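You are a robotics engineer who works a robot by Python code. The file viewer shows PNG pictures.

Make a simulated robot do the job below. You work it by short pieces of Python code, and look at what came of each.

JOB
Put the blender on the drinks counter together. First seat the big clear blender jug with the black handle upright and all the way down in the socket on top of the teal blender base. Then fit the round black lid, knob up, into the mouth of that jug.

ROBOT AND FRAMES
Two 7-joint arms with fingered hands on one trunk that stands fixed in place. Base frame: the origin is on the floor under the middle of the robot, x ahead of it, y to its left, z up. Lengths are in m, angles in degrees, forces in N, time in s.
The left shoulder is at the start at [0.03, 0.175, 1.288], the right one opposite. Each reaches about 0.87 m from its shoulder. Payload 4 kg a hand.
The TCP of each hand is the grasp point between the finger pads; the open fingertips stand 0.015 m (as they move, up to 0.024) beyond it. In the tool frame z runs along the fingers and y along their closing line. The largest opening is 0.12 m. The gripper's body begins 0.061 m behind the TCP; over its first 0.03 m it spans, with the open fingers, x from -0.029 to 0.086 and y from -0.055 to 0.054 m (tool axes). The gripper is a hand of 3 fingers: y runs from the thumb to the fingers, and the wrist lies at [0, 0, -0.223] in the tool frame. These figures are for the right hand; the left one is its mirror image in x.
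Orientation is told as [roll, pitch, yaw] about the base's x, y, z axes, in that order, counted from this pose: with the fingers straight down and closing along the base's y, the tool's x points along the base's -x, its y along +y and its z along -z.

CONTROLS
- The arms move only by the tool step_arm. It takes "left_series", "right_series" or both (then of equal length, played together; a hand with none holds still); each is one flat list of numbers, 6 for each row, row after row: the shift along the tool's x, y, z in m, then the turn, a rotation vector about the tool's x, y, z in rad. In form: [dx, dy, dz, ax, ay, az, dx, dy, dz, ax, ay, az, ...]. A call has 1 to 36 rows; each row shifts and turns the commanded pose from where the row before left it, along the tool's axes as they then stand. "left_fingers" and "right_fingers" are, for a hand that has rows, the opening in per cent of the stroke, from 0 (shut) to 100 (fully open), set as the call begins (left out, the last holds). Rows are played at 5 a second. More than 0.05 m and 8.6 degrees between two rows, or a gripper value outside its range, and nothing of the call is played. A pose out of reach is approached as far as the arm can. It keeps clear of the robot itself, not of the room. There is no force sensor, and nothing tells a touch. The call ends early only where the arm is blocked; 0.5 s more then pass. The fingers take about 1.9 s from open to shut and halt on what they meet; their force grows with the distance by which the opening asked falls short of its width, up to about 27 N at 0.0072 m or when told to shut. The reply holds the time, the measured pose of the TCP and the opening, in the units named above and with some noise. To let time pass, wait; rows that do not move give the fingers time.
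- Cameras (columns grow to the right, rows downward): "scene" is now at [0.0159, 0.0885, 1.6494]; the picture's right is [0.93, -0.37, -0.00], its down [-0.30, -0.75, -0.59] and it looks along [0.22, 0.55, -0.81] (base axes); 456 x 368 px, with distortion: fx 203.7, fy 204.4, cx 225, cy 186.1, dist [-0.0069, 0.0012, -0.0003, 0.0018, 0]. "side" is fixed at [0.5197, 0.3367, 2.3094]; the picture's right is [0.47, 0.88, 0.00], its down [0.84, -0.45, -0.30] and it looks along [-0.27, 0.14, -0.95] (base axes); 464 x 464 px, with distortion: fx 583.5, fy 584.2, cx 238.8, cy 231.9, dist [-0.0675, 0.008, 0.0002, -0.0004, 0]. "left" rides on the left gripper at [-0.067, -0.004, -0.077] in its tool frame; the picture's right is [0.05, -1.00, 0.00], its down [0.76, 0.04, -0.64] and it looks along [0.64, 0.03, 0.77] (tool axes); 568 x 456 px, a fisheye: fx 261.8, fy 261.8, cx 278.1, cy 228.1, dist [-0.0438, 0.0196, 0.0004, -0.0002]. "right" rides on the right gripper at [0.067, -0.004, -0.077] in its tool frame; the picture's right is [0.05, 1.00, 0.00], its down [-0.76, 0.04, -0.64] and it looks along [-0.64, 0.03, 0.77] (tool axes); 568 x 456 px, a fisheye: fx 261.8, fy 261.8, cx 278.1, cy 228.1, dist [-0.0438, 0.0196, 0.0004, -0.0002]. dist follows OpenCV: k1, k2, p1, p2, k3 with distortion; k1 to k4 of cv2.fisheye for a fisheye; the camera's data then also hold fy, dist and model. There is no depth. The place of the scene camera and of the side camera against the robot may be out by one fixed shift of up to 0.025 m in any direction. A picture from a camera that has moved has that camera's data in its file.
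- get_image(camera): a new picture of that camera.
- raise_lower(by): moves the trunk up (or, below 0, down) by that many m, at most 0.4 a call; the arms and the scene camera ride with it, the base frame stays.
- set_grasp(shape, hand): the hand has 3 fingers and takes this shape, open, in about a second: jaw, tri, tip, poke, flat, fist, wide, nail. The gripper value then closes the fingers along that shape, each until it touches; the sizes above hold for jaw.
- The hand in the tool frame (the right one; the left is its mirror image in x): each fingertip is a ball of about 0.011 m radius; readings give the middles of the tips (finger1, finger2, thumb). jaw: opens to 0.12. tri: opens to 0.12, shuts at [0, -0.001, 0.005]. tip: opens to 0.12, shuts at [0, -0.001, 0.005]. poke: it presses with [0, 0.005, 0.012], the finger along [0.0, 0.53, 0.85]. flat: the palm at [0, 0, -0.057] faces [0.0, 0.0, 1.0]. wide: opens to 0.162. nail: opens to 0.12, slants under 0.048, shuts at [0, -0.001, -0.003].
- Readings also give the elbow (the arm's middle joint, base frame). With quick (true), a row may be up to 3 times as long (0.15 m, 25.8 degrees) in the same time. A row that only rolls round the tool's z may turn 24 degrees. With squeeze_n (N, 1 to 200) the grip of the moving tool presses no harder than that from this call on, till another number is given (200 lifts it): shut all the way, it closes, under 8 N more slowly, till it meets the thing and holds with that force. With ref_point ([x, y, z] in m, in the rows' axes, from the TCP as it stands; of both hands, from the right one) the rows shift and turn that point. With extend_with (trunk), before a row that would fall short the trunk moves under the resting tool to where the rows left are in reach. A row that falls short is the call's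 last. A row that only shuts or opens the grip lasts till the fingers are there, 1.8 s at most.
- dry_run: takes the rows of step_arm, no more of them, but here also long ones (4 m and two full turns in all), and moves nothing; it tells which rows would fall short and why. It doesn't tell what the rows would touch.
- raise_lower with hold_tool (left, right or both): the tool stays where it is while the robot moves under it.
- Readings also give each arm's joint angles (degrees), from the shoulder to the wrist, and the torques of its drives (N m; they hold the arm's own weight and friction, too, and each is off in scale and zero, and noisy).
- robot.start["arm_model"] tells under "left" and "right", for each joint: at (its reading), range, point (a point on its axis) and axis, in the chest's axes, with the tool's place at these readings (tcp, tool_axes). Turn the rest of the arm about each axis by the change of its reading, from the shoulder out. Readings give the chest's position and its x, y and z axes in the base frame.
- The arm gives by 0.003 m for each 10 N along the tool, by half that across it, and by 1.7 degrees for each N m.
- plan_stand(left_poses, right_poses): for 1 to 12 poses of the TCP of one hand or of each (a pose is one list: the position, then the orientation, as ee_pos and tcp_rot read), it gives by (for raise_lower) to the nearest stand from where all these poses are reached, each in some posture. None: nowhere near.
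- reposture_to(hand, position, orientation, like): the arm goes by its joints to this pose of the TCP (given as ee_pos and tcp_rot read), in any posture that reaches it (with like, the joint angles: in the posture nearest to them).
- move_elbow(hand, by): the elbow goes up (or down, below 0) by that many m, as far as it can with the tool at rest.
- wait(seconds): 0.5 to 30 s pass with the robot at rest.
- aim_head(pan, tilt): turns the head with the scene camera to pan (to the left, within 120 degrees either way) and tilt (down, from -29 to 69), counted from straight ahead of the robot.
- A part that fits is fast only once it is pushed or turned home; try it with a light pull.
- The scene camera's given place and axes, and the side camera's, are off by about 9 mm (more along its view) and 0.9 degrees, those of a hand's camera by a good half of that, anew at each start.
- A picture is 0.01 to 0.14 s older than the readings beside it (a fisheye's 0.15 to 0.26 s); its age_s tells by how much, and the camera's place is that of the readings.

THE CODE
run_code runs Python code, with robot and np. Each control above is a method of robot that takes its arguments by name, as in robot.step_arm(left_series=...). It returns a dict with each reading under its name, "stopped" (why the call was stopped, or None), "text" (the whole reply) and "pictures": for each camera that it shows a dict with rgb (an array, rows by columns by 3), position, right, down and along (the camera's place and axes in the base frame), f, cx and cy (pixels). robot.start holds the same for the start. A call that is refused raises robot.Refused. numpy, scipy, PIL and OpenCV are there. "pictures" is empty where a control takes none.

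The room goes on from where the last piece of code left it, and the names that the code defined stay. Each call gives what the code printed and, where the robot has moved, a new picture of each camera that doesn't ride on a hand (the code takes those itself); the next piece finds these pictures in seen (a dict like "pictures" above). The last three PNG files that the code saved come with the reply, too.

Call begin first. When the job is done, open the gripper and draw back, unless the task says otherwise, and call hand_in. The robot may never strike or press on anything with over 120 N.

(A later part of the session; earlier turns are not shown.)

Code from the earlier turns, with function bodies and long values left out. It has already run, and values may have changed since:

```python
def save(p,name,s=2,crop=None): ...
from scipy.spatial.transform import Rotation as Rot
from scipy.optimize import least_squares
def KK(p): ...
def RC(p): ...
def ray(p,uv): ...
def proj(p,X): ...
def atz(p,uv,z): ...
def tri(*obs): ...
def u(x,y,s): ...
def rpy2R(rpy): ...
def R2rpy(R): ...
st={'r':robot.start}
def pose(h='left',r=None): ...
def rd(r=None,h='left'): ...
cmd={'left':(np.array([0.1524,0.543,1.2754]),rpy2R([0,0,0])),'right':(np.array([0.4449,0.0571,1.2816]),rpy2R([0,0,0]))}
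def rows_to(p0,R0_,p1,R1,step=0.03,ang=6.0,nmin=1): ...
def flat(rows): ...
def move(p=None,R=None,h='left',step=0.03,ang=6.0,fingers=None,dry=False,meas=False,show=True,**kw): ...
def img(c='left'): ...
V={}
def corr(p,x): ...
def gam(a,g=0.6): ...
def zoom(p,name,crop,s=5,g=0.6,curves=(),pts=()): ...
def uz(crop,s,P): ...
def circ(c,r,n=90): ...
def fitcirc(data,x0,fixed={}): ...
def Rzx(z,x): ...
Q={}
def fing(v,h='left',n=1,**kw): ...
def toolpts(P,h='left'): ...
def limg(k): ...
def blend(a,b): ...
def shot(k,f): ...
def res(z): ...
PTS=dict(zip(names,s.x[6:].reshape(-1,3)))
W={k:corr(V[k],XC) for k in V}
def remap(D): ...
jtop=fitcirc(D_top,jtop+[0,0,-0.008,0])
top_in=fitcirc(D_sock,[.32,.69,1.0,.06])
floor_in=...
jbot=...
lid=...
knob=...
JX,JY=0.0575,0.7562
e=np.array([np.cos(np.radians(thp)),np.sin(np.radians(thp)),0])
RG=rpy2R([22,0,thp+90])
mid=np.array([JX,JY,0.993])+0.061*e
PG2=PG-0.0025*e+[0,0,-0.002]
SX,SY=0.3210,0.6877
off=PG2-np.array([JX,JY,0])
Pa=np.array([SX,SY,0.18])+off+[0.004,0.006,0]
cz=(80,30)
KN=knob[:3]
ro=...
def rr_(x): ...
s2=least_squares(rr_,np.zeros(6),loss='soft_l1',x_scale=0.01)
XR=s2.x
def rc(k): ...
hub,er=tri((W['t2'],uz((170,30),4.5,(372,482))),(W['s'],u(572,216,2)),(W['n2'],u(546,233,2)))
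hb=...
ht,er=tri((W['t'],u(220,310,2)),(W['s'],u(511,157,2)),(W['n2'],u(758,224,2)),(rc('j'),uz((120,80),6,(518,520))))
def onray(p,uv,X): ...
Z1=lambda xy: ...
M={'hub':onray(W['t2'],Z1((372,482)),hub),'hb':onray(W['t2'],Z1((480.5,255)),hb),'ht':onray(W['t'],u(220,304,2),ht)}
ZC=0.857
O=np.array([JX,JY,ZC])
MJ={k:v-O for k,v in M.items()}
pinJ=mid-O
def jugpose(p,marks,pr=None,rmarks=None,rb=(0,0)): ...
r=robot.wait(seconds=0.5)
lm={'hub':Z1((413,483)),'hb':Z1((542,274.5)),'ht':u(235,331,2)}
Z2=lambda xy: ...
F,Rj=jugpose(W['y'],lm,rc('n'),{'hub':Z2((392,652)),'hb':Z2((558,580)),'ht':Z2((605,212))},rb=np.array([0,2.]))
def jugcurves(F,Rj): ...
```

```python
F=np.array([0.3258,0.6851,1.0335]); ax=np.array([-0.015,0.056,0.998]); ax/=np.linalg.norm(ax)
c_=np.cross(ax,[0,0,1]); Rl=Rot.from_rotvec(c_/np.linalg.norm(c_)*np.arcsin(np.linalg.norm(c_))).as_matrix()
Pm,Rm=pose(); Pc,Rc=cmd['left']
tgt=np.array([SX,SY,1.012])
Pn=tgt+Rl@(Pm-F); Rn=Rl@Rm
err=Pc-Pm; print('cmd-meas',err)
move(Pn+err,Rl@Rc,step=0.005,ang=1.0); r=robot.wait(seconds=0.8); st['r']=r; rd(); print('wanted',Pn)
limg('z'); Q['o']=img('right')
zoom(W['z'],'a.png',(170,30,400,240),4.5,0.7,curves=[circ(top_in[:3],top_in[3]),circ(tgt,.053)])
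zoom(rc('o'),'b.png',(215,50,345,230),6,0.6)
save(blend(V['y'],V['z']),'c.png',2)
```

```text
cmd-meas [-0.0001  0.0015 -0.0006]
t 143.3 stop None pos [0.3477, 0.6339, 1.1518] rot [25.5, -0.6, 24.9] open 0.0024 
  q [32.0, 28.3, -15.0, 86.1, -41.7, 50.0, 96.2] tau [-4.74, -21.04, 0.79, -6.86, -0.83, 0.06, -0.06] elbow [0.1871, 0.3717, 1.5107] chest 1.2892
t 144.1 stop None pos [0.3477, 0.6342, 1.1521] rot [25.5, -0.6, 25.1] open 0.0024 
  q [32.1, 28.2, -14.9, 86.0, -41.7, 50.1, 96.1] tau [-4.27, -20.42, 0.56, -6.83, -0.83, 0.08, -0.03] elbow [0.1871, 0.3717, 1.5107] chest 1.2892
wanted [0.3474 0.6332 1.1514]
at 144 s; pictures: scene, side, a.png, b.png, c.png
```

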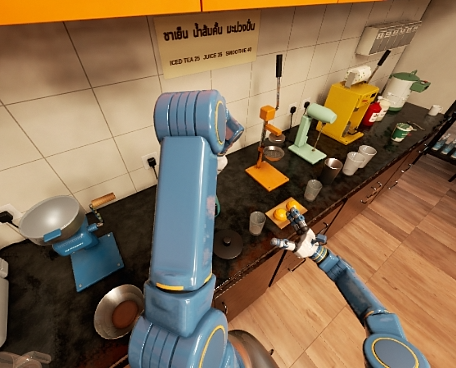

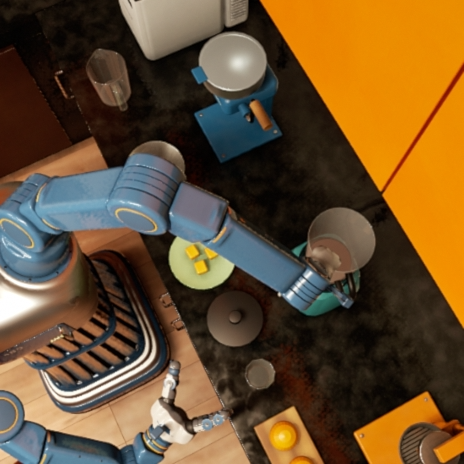

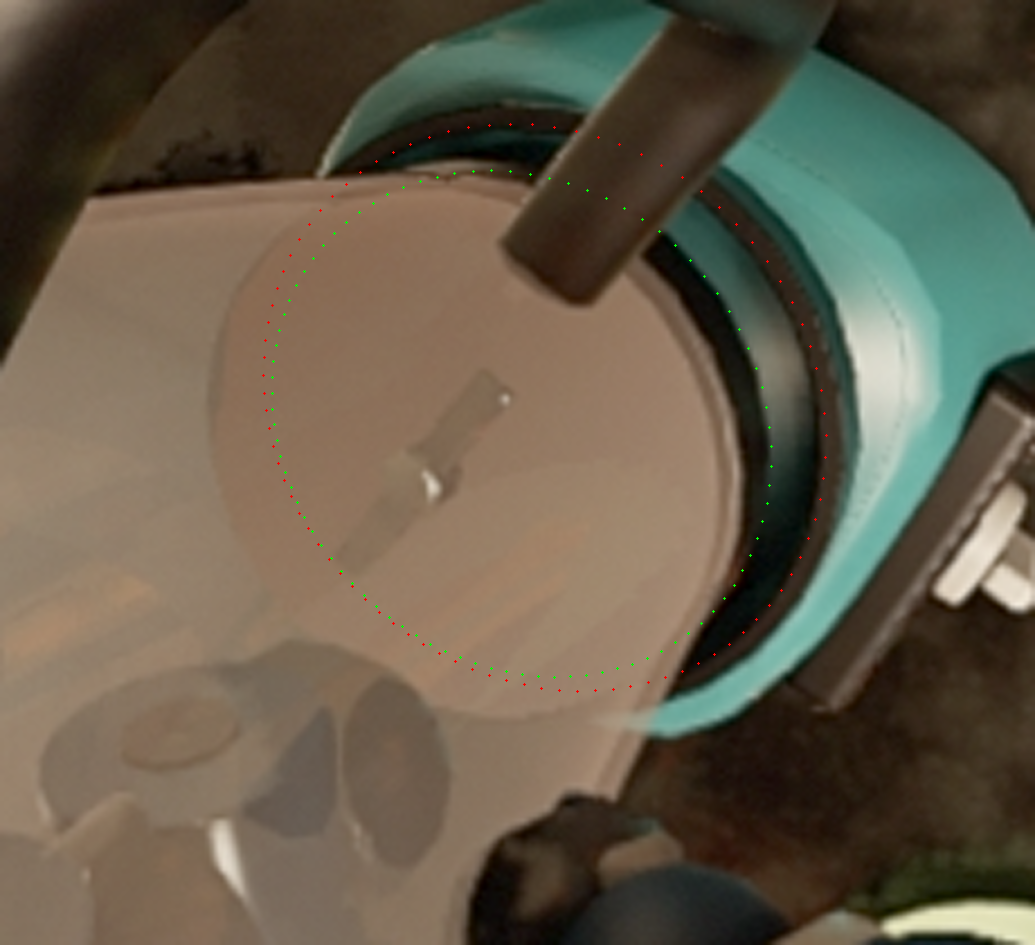

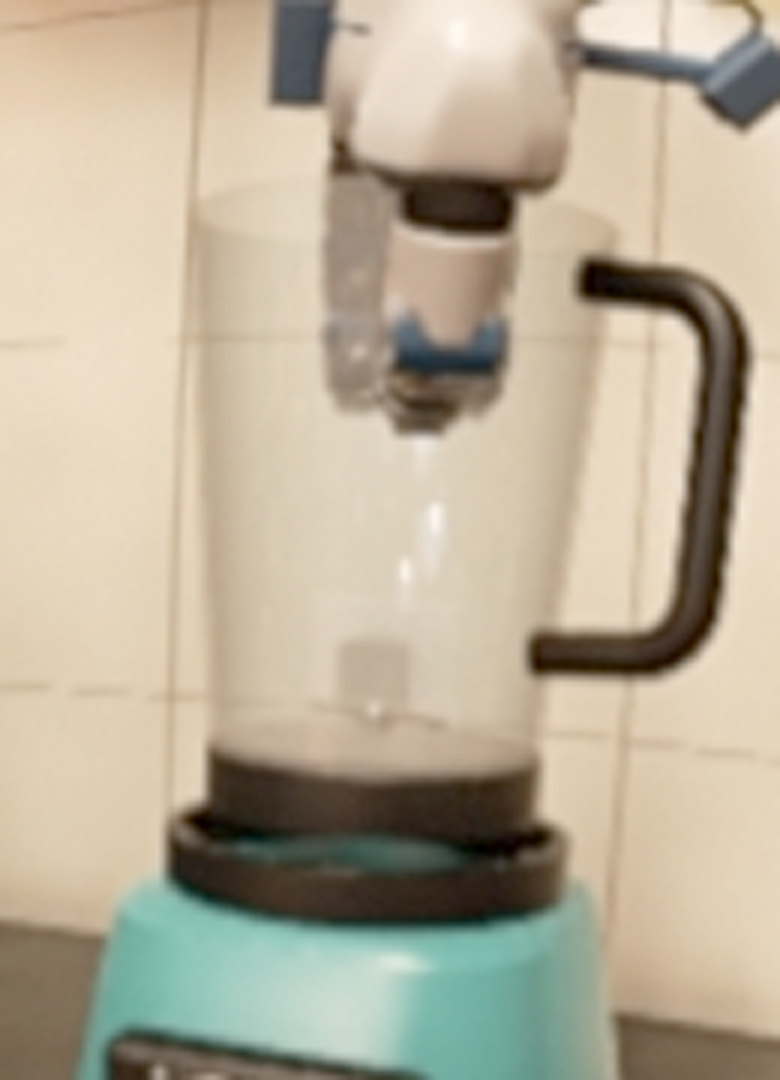

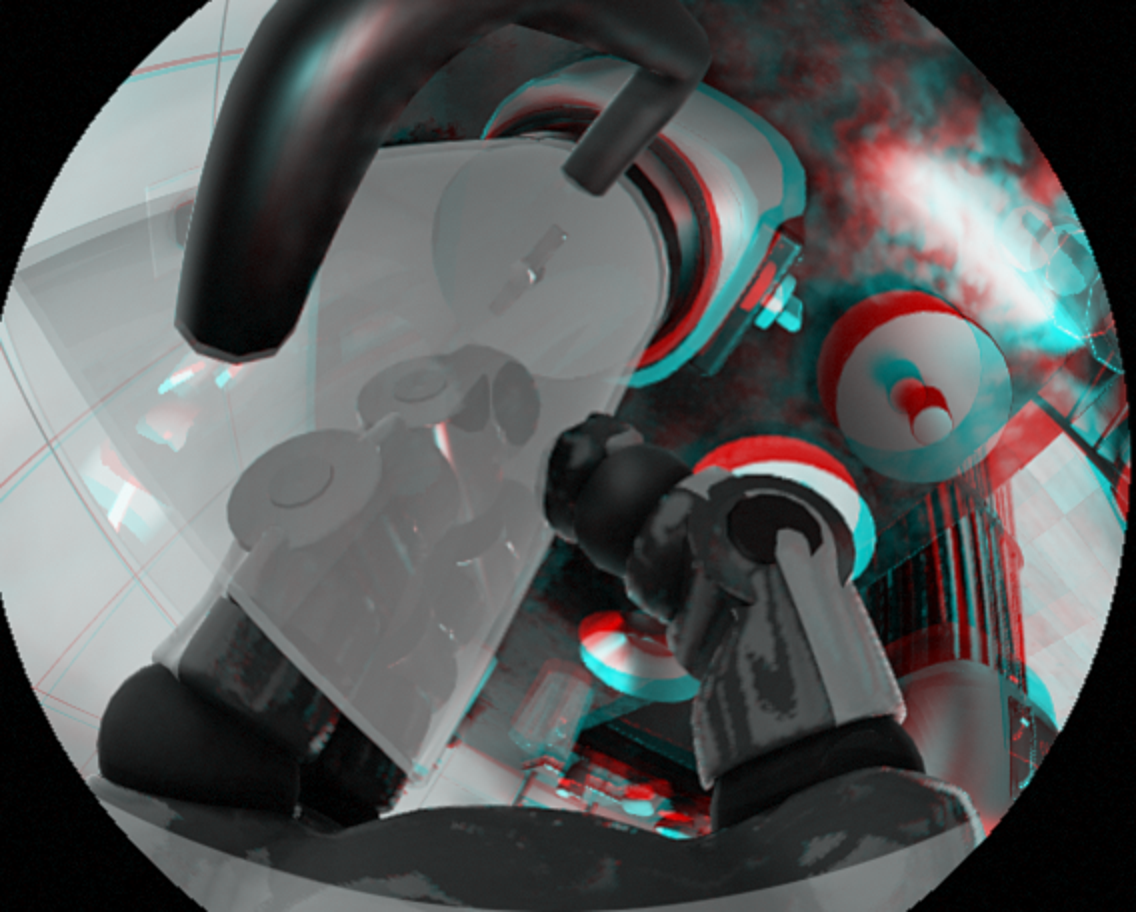

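```python
Pc,Rc=cmd['left']; P1=Pc+[-0.0012,-0.0005,0]
def brief():
    r_=st['r']; print(np.round(cmd['left'][0],4),r_['left_ee_pos'],r_['left_tcp_rot'],r_['left_joint torques'],r_['left_opening'])
for dz in (0.008,0.016,0.020,0.023,0.026,0.029):
    move(P1-[0,0,dz],step=0.003,show=False); st['r']=robot.wait(seconds=0.5); brief()
    limg('d%d'%(dz*1000))
Q['p']=img('right')
zoom(W['d29'],'a.png',(170,30,400,240),4.5,0.7,curves=[circ(top_in[:3],top_in[3])])
zoom(rc('p'),'b.png',(215,50,345,230),6,0.6)
save(blend(V['z'],V['d29']),'c.png',2)
```

```text
[0.3462 0.6342 1.1428] [0.3474, 0.6331, 1.1425] [25.5, -0.6, 24.9] [-4.51, -20.79, 1.05, -6.42, -0.77, 0.16, 0.0] 0.0024
[0.3462 0.6342 1.1348] [0.3459, 0.6336, 1.1352] [25.5, -0.6, 25.0] [-4.51, -20.47, 0.74, -6.44, -0.74, 0.11, 0.0] 0.0023
[0.3462 0.6342 1.1308] [0.3479, 0.634, 1.1317] [25.5, -0.6, 25.0] [-4.62, -20.88, 0.41, -6.89, -0.84, 0.04, -0.03] 0.0022
[0.3462 0.6342 1.1278] [0.3467, 0.634, 1.1296] [25.6, -0.5, 25.1] [-4.8, -21.07, 0.63, -6.39, -0.76, 0.14, 0.01] 0.0022
[0.3462 0.6342 1.1248] [0.3473, 0.633, 1.1283] [25.6, -0.7, 25.0] [-4.05, -18.25, 0.38, -4.95, -0.48, 0.1, -0.01] 0.0019
[0.3462 0.6342 1.1218] [0.3471, 0.6328, 1.1269] [25.6, -0.8, 25.1] [-3.21, -15.68, 0.9, -3.59, -0.15, 0.21, -0.07] 0.0019
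at 151 s; pictures: scene, side, a.png, b.png, c.png
```

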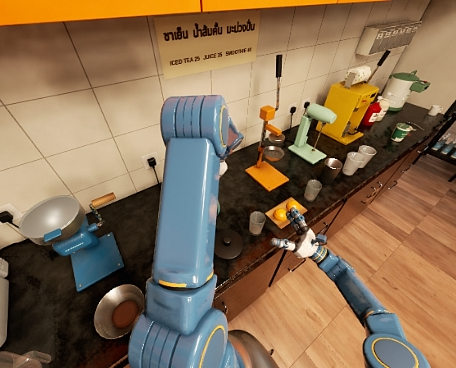

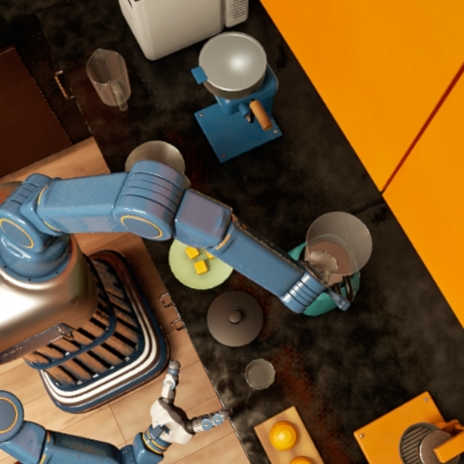

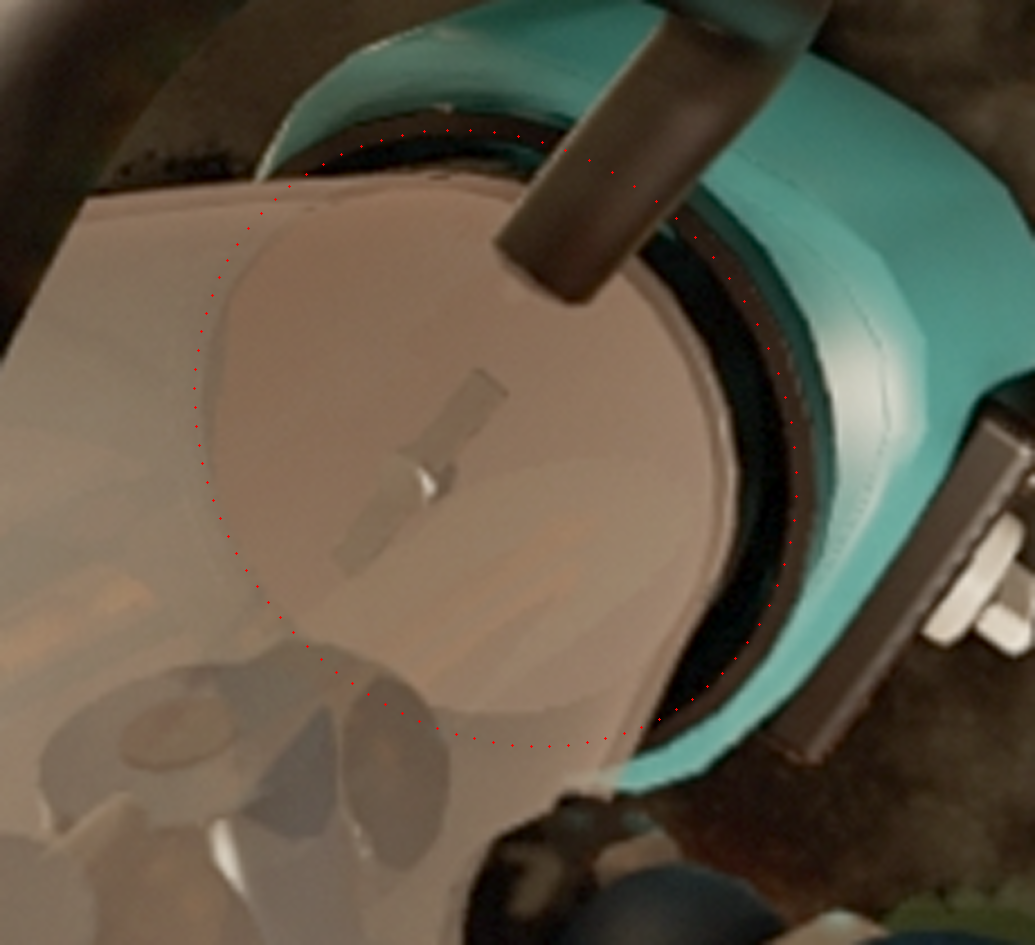

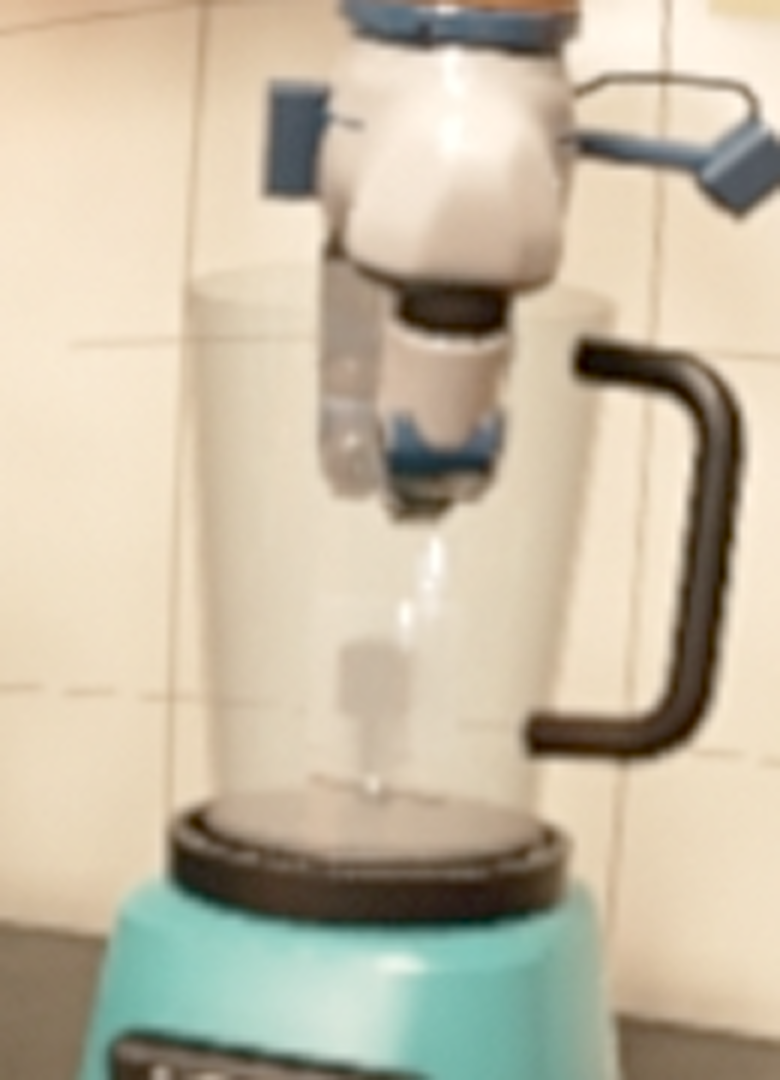

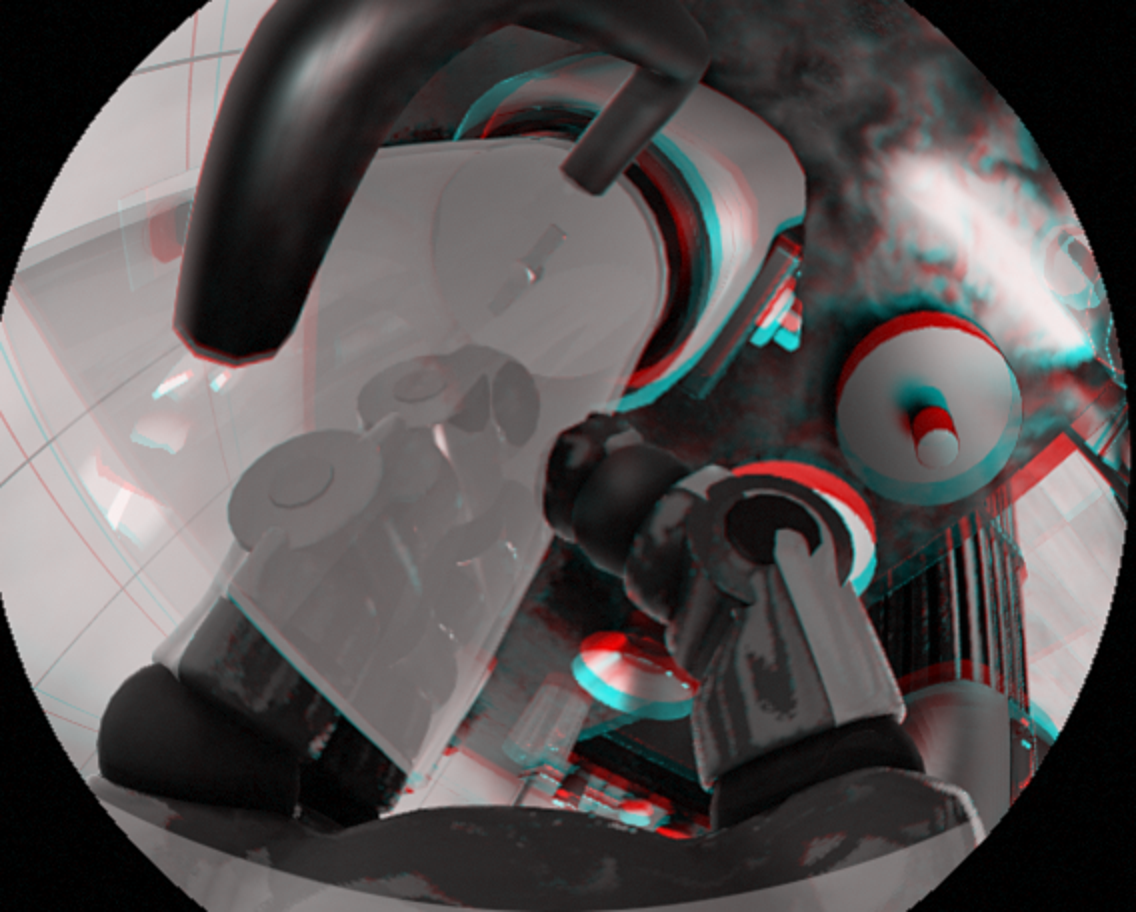

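```python
move(P1-[0,0,0.026],step=0.003,show=False)
fing(38); st['r']=robot.wait(seconds=0.7); brief()
P2=cmd['left'][0].copy()
move(P2+[0,0,0.03]+0.001*e,step=0.008,show=False)
move(P2+[0,0,0.105]+0.006*e,step=0.012); robot.wait(seconds=0.6)
JT=np.array([SX,SY,floor_in[2]+jtop[2]-ZC]); JB=np.array([SX,SY,floor_in[2]+jbot[2]-ZC]); print(JT,JB)
limg('A'); Q['q']=img('right')
zoom(W['A'],'a.png',(100,30,400,290),3.5,0.75,curves=[circ(JT,.0675),circ(JB,.054),circ(top_in[:3],top_in[3])])
zoom(rc('q'),'b.png',(215,50,345,230),6,0.7)
```

```text
t 153.2 stop None pos [0.3474, 0.6338, 1.1269] rot [25.3, -0.6, 25.0] open 0.0442 
  q [32.5, 30.7, -15.7, 86.8, -42.1, 46.9, 97.7] tau [-4.04, -18.22, 0.69, -5.08, -0.26, 0.05, -0.07] elbow [0.1935, 0.3741, 1.5011] chest 1.2878
  tips [[-0.0146, 0.0331, 0.0051], [0.015, 0.0323, 0.0047], [0.0006, -0.0354, 0.0033]]
[0.3462 0.6342 1.1248] [0.3474, 0.6339, 1.1269] [25.3, -0.7, 25.0] [-3.73, -17.9, 0.68, -5.2, -0.3, 0.08, -0.07] 0.045
t 156.7 stop None pos [0.3495, 0.6271, 1.2317] rot [25.3, -0.7, 25.0] open 0.045 
  q [28.8, 21.9, -14.7, 81.9, -38.9, 60.2, 90.6] tau [-3.96, -16.48, 1.07, -5.8, -0.4, -0.01, 0.04] elbow [0.1618, 0.3571, 1.5385] chest 1.2878
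[0.321  0.6877 1.179 ] [0.321  0.6877 1.0066]
at 157 s; pictures: scene, side, a.png, b.png
```

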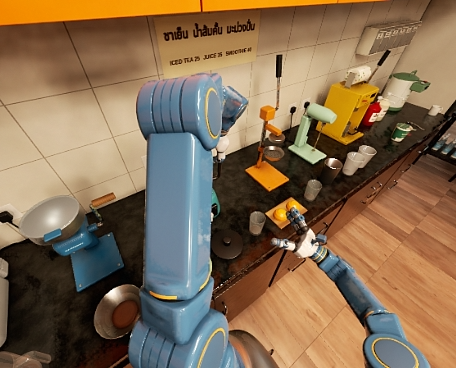

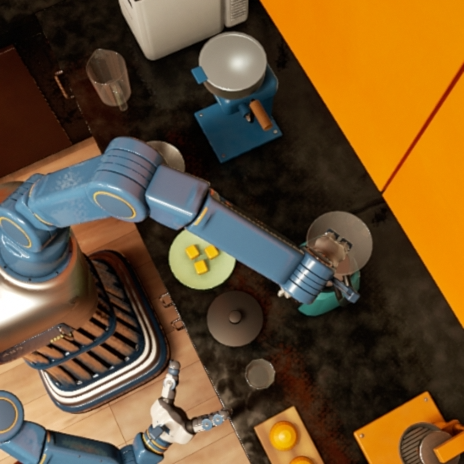

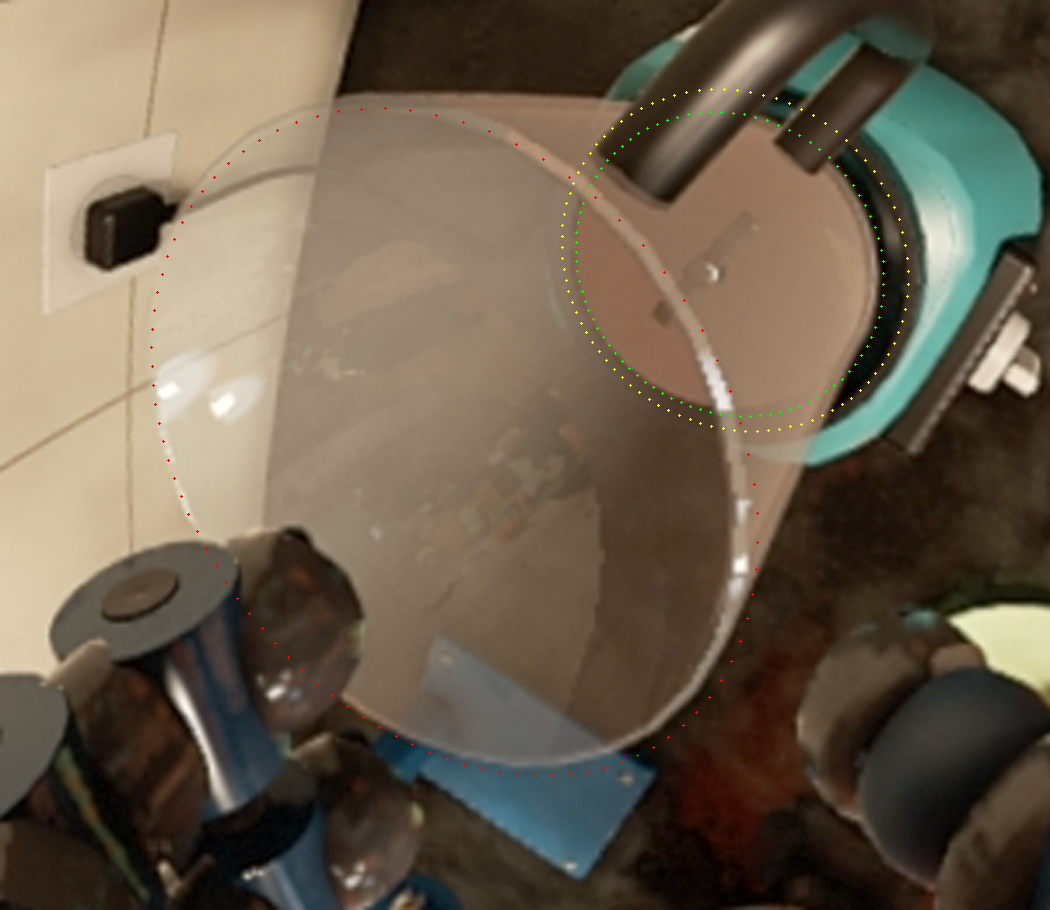

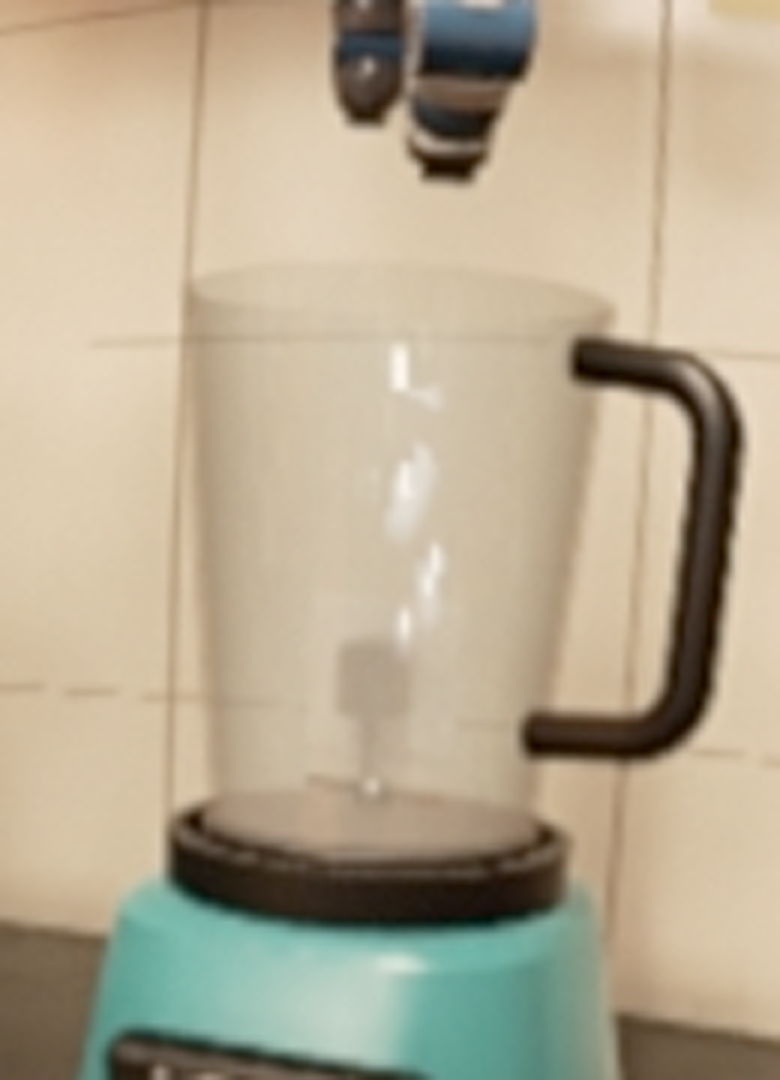

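```python
fing(100)
move([0.335,0.675,1.235],[0,0,0],step=0.015); robot.wait(seconds=0.7); limg('B')
move([0.32,0.665,1.235],[0,0,-80],step=0.015); robot.wait(seconds=0.7); limg('C')
zoom(W['B'],'a.png',(100,30,420,330),3.3,0.75,curves=[circ(JT,.0675),circ(JB,.054),circ(top_in[:3],top_in[3])])
zoom(W['C'],'b.png',(100,30,420,330),3.3,0.75,curves=[circ(JT,.0675),circ(JB,.054),circ(top_in[:3],top_in[3])])
```

```text
t 158.8 stop None pos [0.3494, 0.6274, 1.2314] rot [25.3, -0.7, 25.0] open 0.1191 
  q [28.8, 21.9, -14.7, 81.9, -39.0, 60.1, 90.6] tau [-3.72, -16.16, 0.94, -5.49, -0.33, -0.02, -0.03] elbow [0.1618, 0.3571, 1.5385] chest 1.2878
  tips [[-0.0146, 0.0703, 0.0051], [0.0154, 0.0705, 0.0053], [0.0008, -0.0714, 0.0034]]
t 160.4 stop None pos [0.3343, 0.674, 1.2358] rot [0.0, 0.0, 0.0] open 0.1191 
  q [52.3, 32.5, -2.4, 51.1, -10.3, 80.1, 36.1] tau [-3.21, -20.57, 1.15, -5.95, 0.07, 0.06, -0.04] elbow [0.1562, 0.4191, 1.4771] chest 1.2878
t 164.4 stop None pos [0.3202, 0.6645, 1.2373] rot [0.1, 0.0, -79.7] open 0.1191 
  q [60.7, 28.6, 11.9, 58.5, -18.5, 77.9, -39.3] tau [-2.67, -20.36, 2.28, -5.38, 0.13, -0.04, -0.08] elbow [0.1292, 0.4231, 1.4896] chest 1.2876
at 165 s; pictures: scene, side, a.png, b.png
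```

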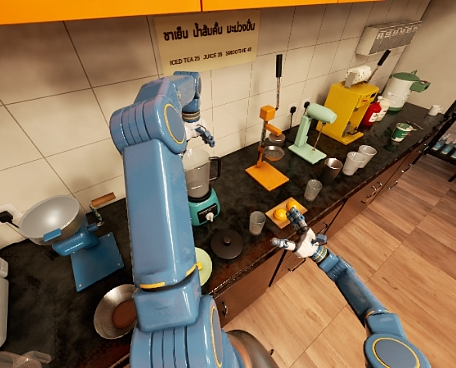

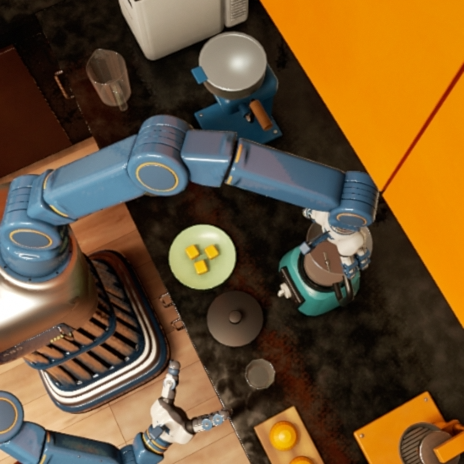

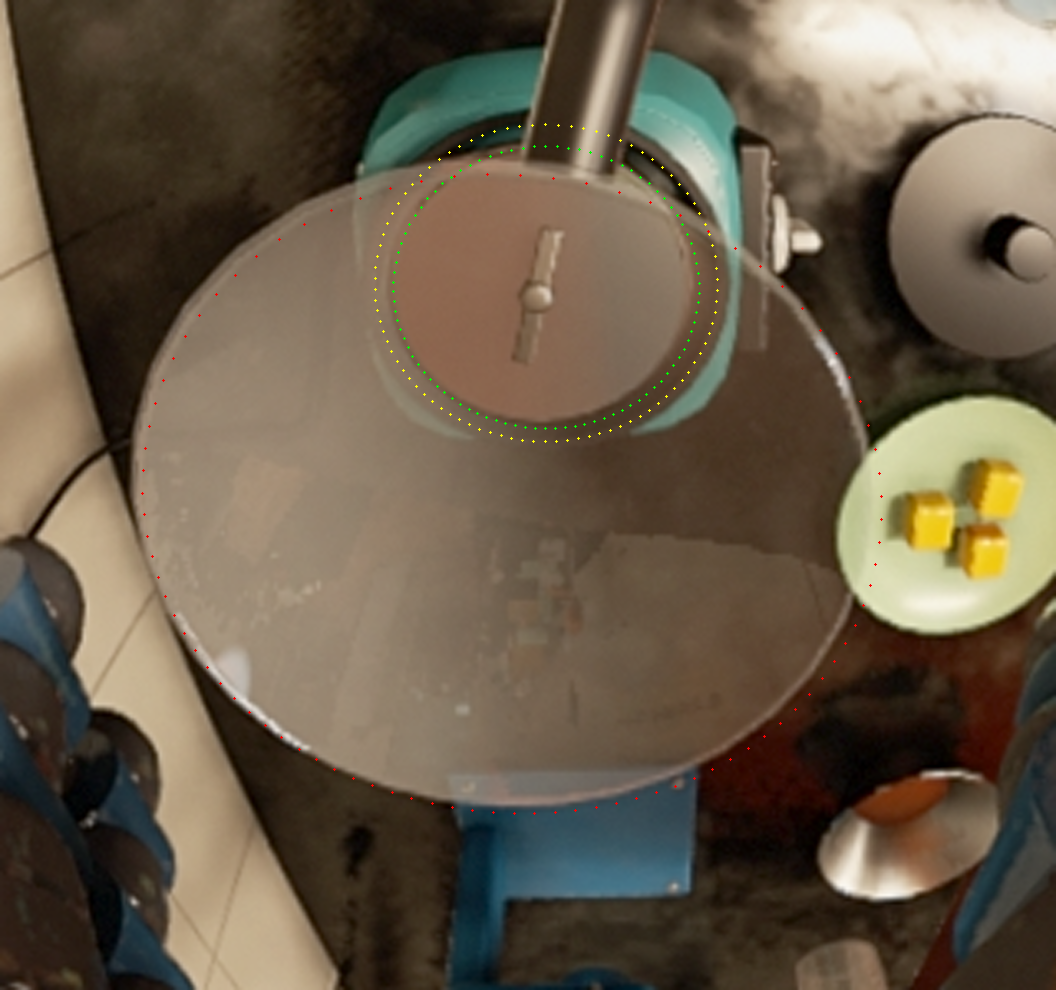

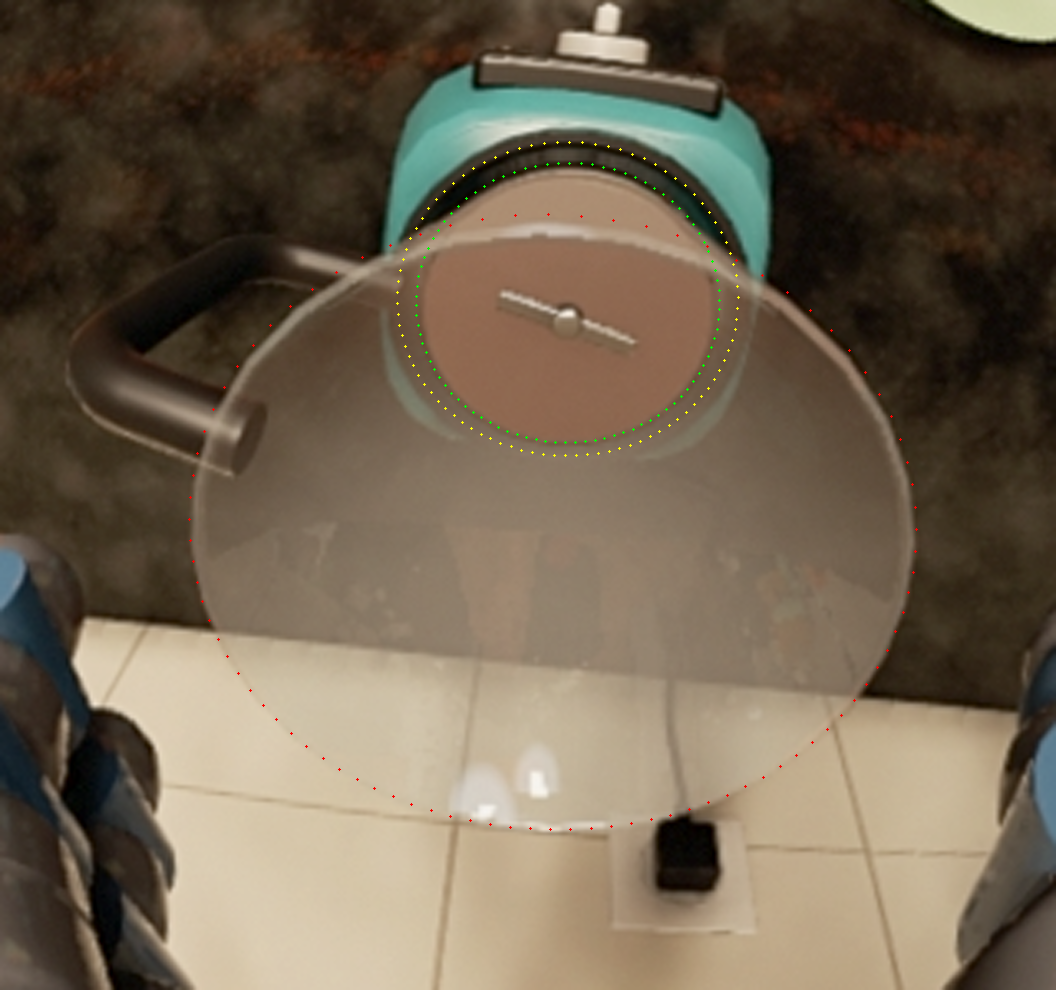

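```python
cz=(100,30)
mouth=fitcirc([(W['B'],uz(cz,3.3,[(480,159),(620,178),(740,245),(830,345),(868,450),(850,610),(770,720),(650,786),(520,806),(380,783),(250,715),(165,600),(132,480),(160,345),(245,240),(360,178)])),
 (W['C'],uz(cz,3.3,[(550,222),(680,245),(790,303),(875,400),(914,530),(885,660),(790,765),(670,818),(550,832),(400,800),(280,725),(210,615),(192,510),(235,375),(330,280),(430,238)])),
 (W['A'],uz(cz,3.5,[(400,98),(520,128),(630,215),(710,345),(748,500),(738,630),(650,740),(530,768),(400,738),(190,520),(152,360),(185,200),(280,118)]))],[.321,.688,1.179,.067])
print(tri((W['B'],uz(cz,3.3,(537,297))),(W['C'],uz(cz,3.3,(567,321))),(W['A'],uz(cz,3.5,(704,271)))))
move([0.32,0.50,1.235],[0,0,-20],step=0.025,show=False)
fing(55)
move([knob[0],knob[1],1.10],[0,0,0],step=0.02,show=False)
move([knob[0],knob[1],0.96],[0,0,0],step=0.02); robot.wait(seconds=0.7); limg('D')
zoom(W['D'],'a.png',(0,0,568,456),2,0.6,curves=[circ(lid[:3],lid[3]),circ(knob[:3],knob[3],40),toolpts(st['r']['left_fingertips'])])
Q['r']=img('right'); zoom(Q['r'],'b.png',(120,150,380,400),4,0.6)
```

```text
circle [0.3214 0.6901 1.177  0.0686] rms px 1.03
(array([0.3208, 0.6901, 1.0148]), [0.0011, 0.0004, 0.0009])
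t 169.2 stop None pos [0.3213, 0.4999, 1.2375] rot [0.1, 0.2, -19.7] open 0.0627 
  q [45.3, 6.9, 5.8, 99.7, -18.5, 61.6, 37.7] tau [-3.08, -13.93, 2.52, -5.19, 0.07, 0.05, -0.09] elbow [0.0889, 0.3337, 1.5743] chest 1.2876
  tips [[-0.0152, 0.0412, 0.0047], [0.0151, 0.0422, 0.0049], [-0.0007, -0.0429, 0.0024]]
t 173.1 stop None pos [0.3202, 0.4503, 0.96] rot [0.1, 0.1, 0.1] open 0.0658 
  q [40.8, 37.2, -5.7, 113.1, -35.5, 18.7, 77.7] tau [-4.19, -17.26, 1.61, -2.0, 0.02, -0.08, 0.02] elbow [0.2014, 0.3998, 1.4649] chest 1.2896
at 174 s; pictures: scene, side, a.png, b.png
```

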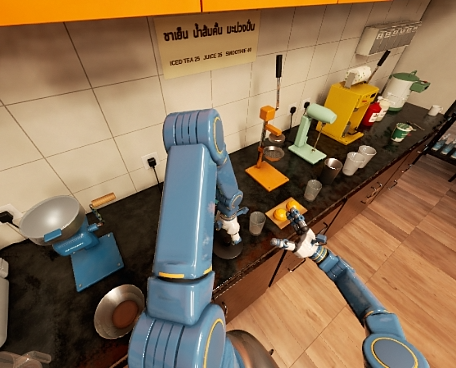

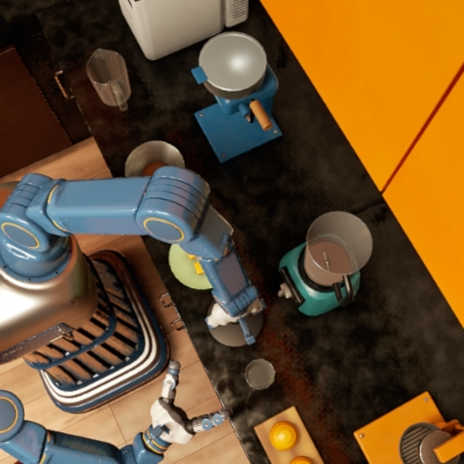

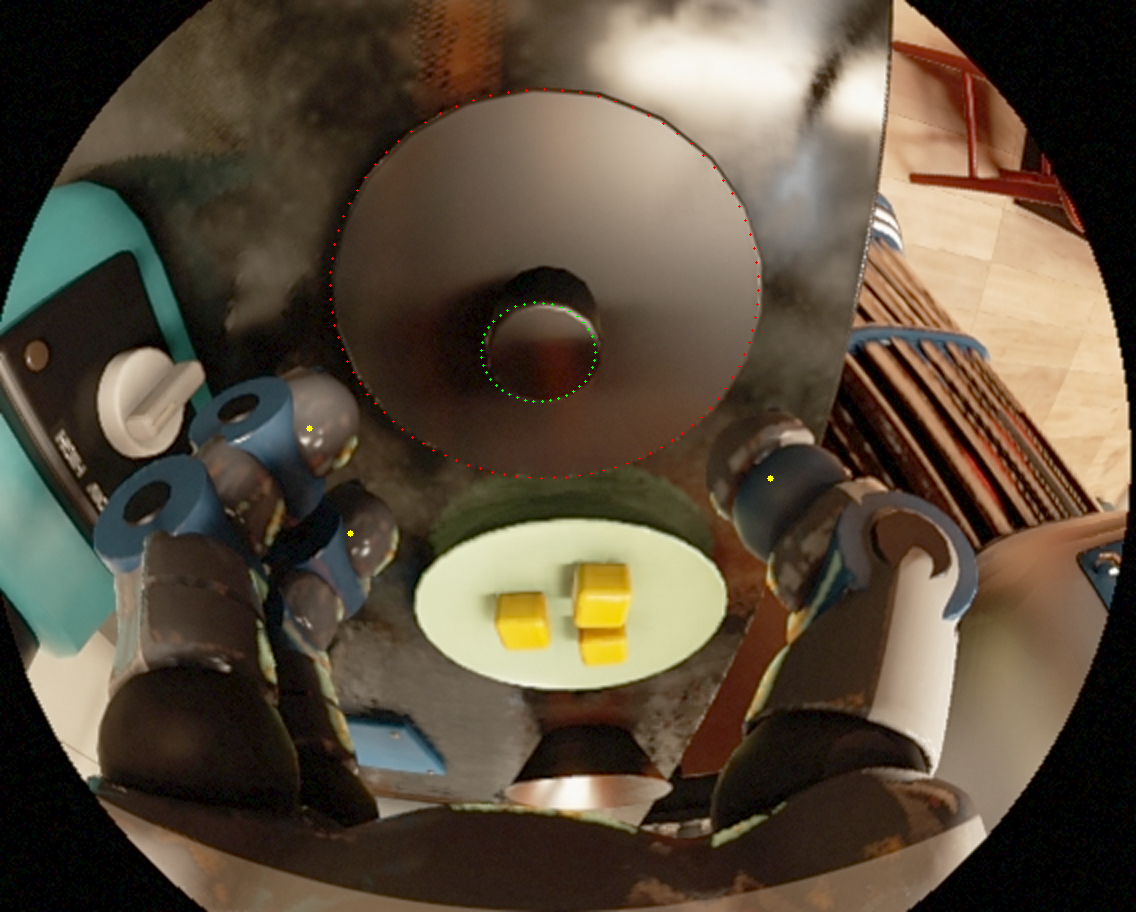

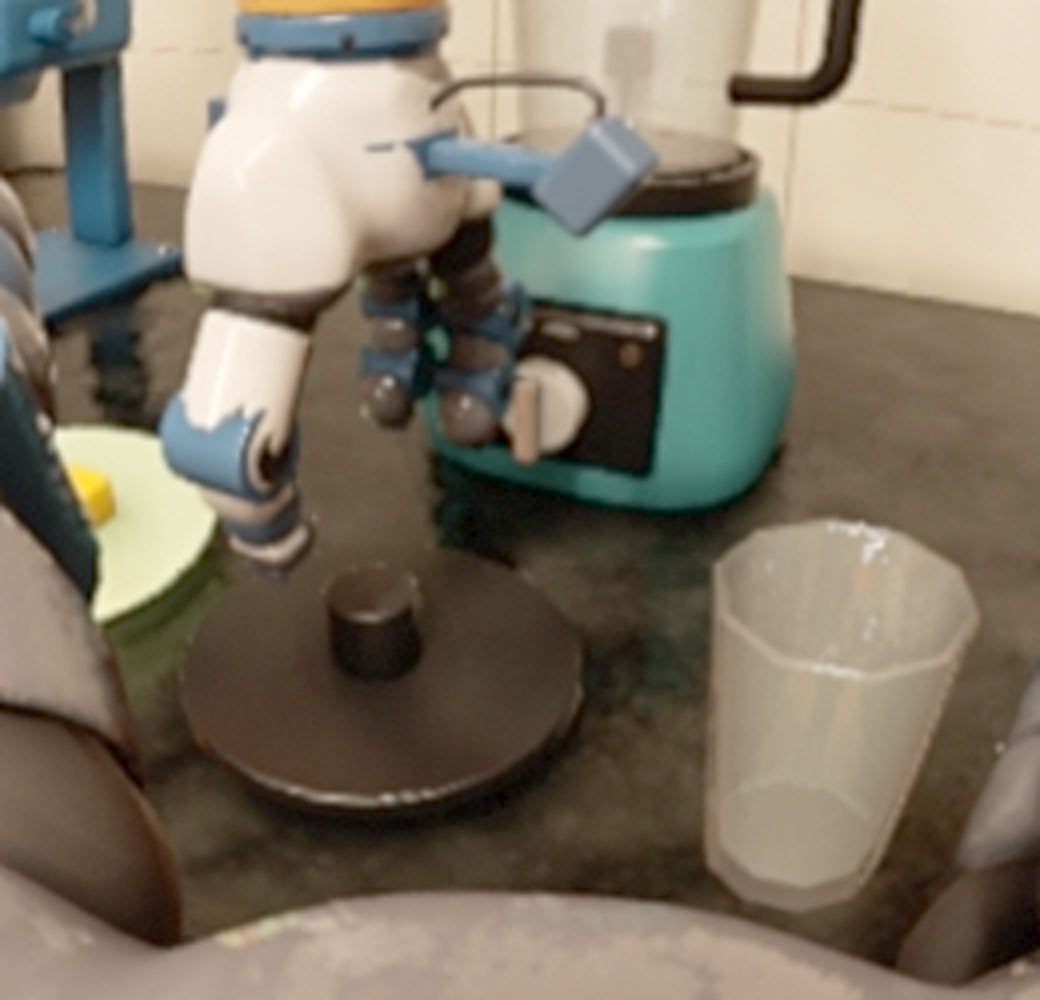

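```python
RL=rpy2R([0,0,-45]); KX=np.array([0.3192,0.4513,0])
PL=KX-0.0015*RL[:,1]
move(PL+[0,0,0.96],RL,show=False)
move(PL+[0,0,0.92],RL,step=0.01)
dP=cmd['left'][0]-pose()[0]; print(dP)
move(PL+[dP[0],dP[1],0.8995],RL,step=0.005); robot.wait(seconds=0.6); limg('E')
zoom(W['E'],'a.png',(0,0,568,456),2,0.6,curves=[circ(lid[:3],lid[3]),circ(knob[:3],knob[3],40),toolpts(st['r']['left_fingertips'])])
Q['s']=img('right'); zoom(Q['s'],'b.png',(120,190,380,400),4,0.6)
```

```text
t 176.9 stop None pos [0.3202, 0.4485, 0.9201] rot [0.2, 0.4, -44.7] open 0.0658 
  q [47.0, 43.1, 0.4, 111.0, -53.4, 17.7, 48.7] tau [-3.7, -17.79, 2.51, -1.97, 0.14, 0.15, -0.1] elbow [0.2008, 0.4248, 1.4292] chest 1.2891
[-0.0021  0.0017 -0.0001]
t 178.2 stop None pos [0.3181, 0.4501, 0.9007] rot [0.1, 0.3, -44.7] open 0.0658 
  q [46.4, 46.3, -1.5, 109.1, -54.1, 15.7, 49.5] tau [-4.39, -17.92, 1.86, -1.66, 0.02, -0.12, -0.03] elbow [0.2119, 0.4255, 1.4123] chest 1.2891
at 179 s; pictures: scene, side, a.png, b.png
```

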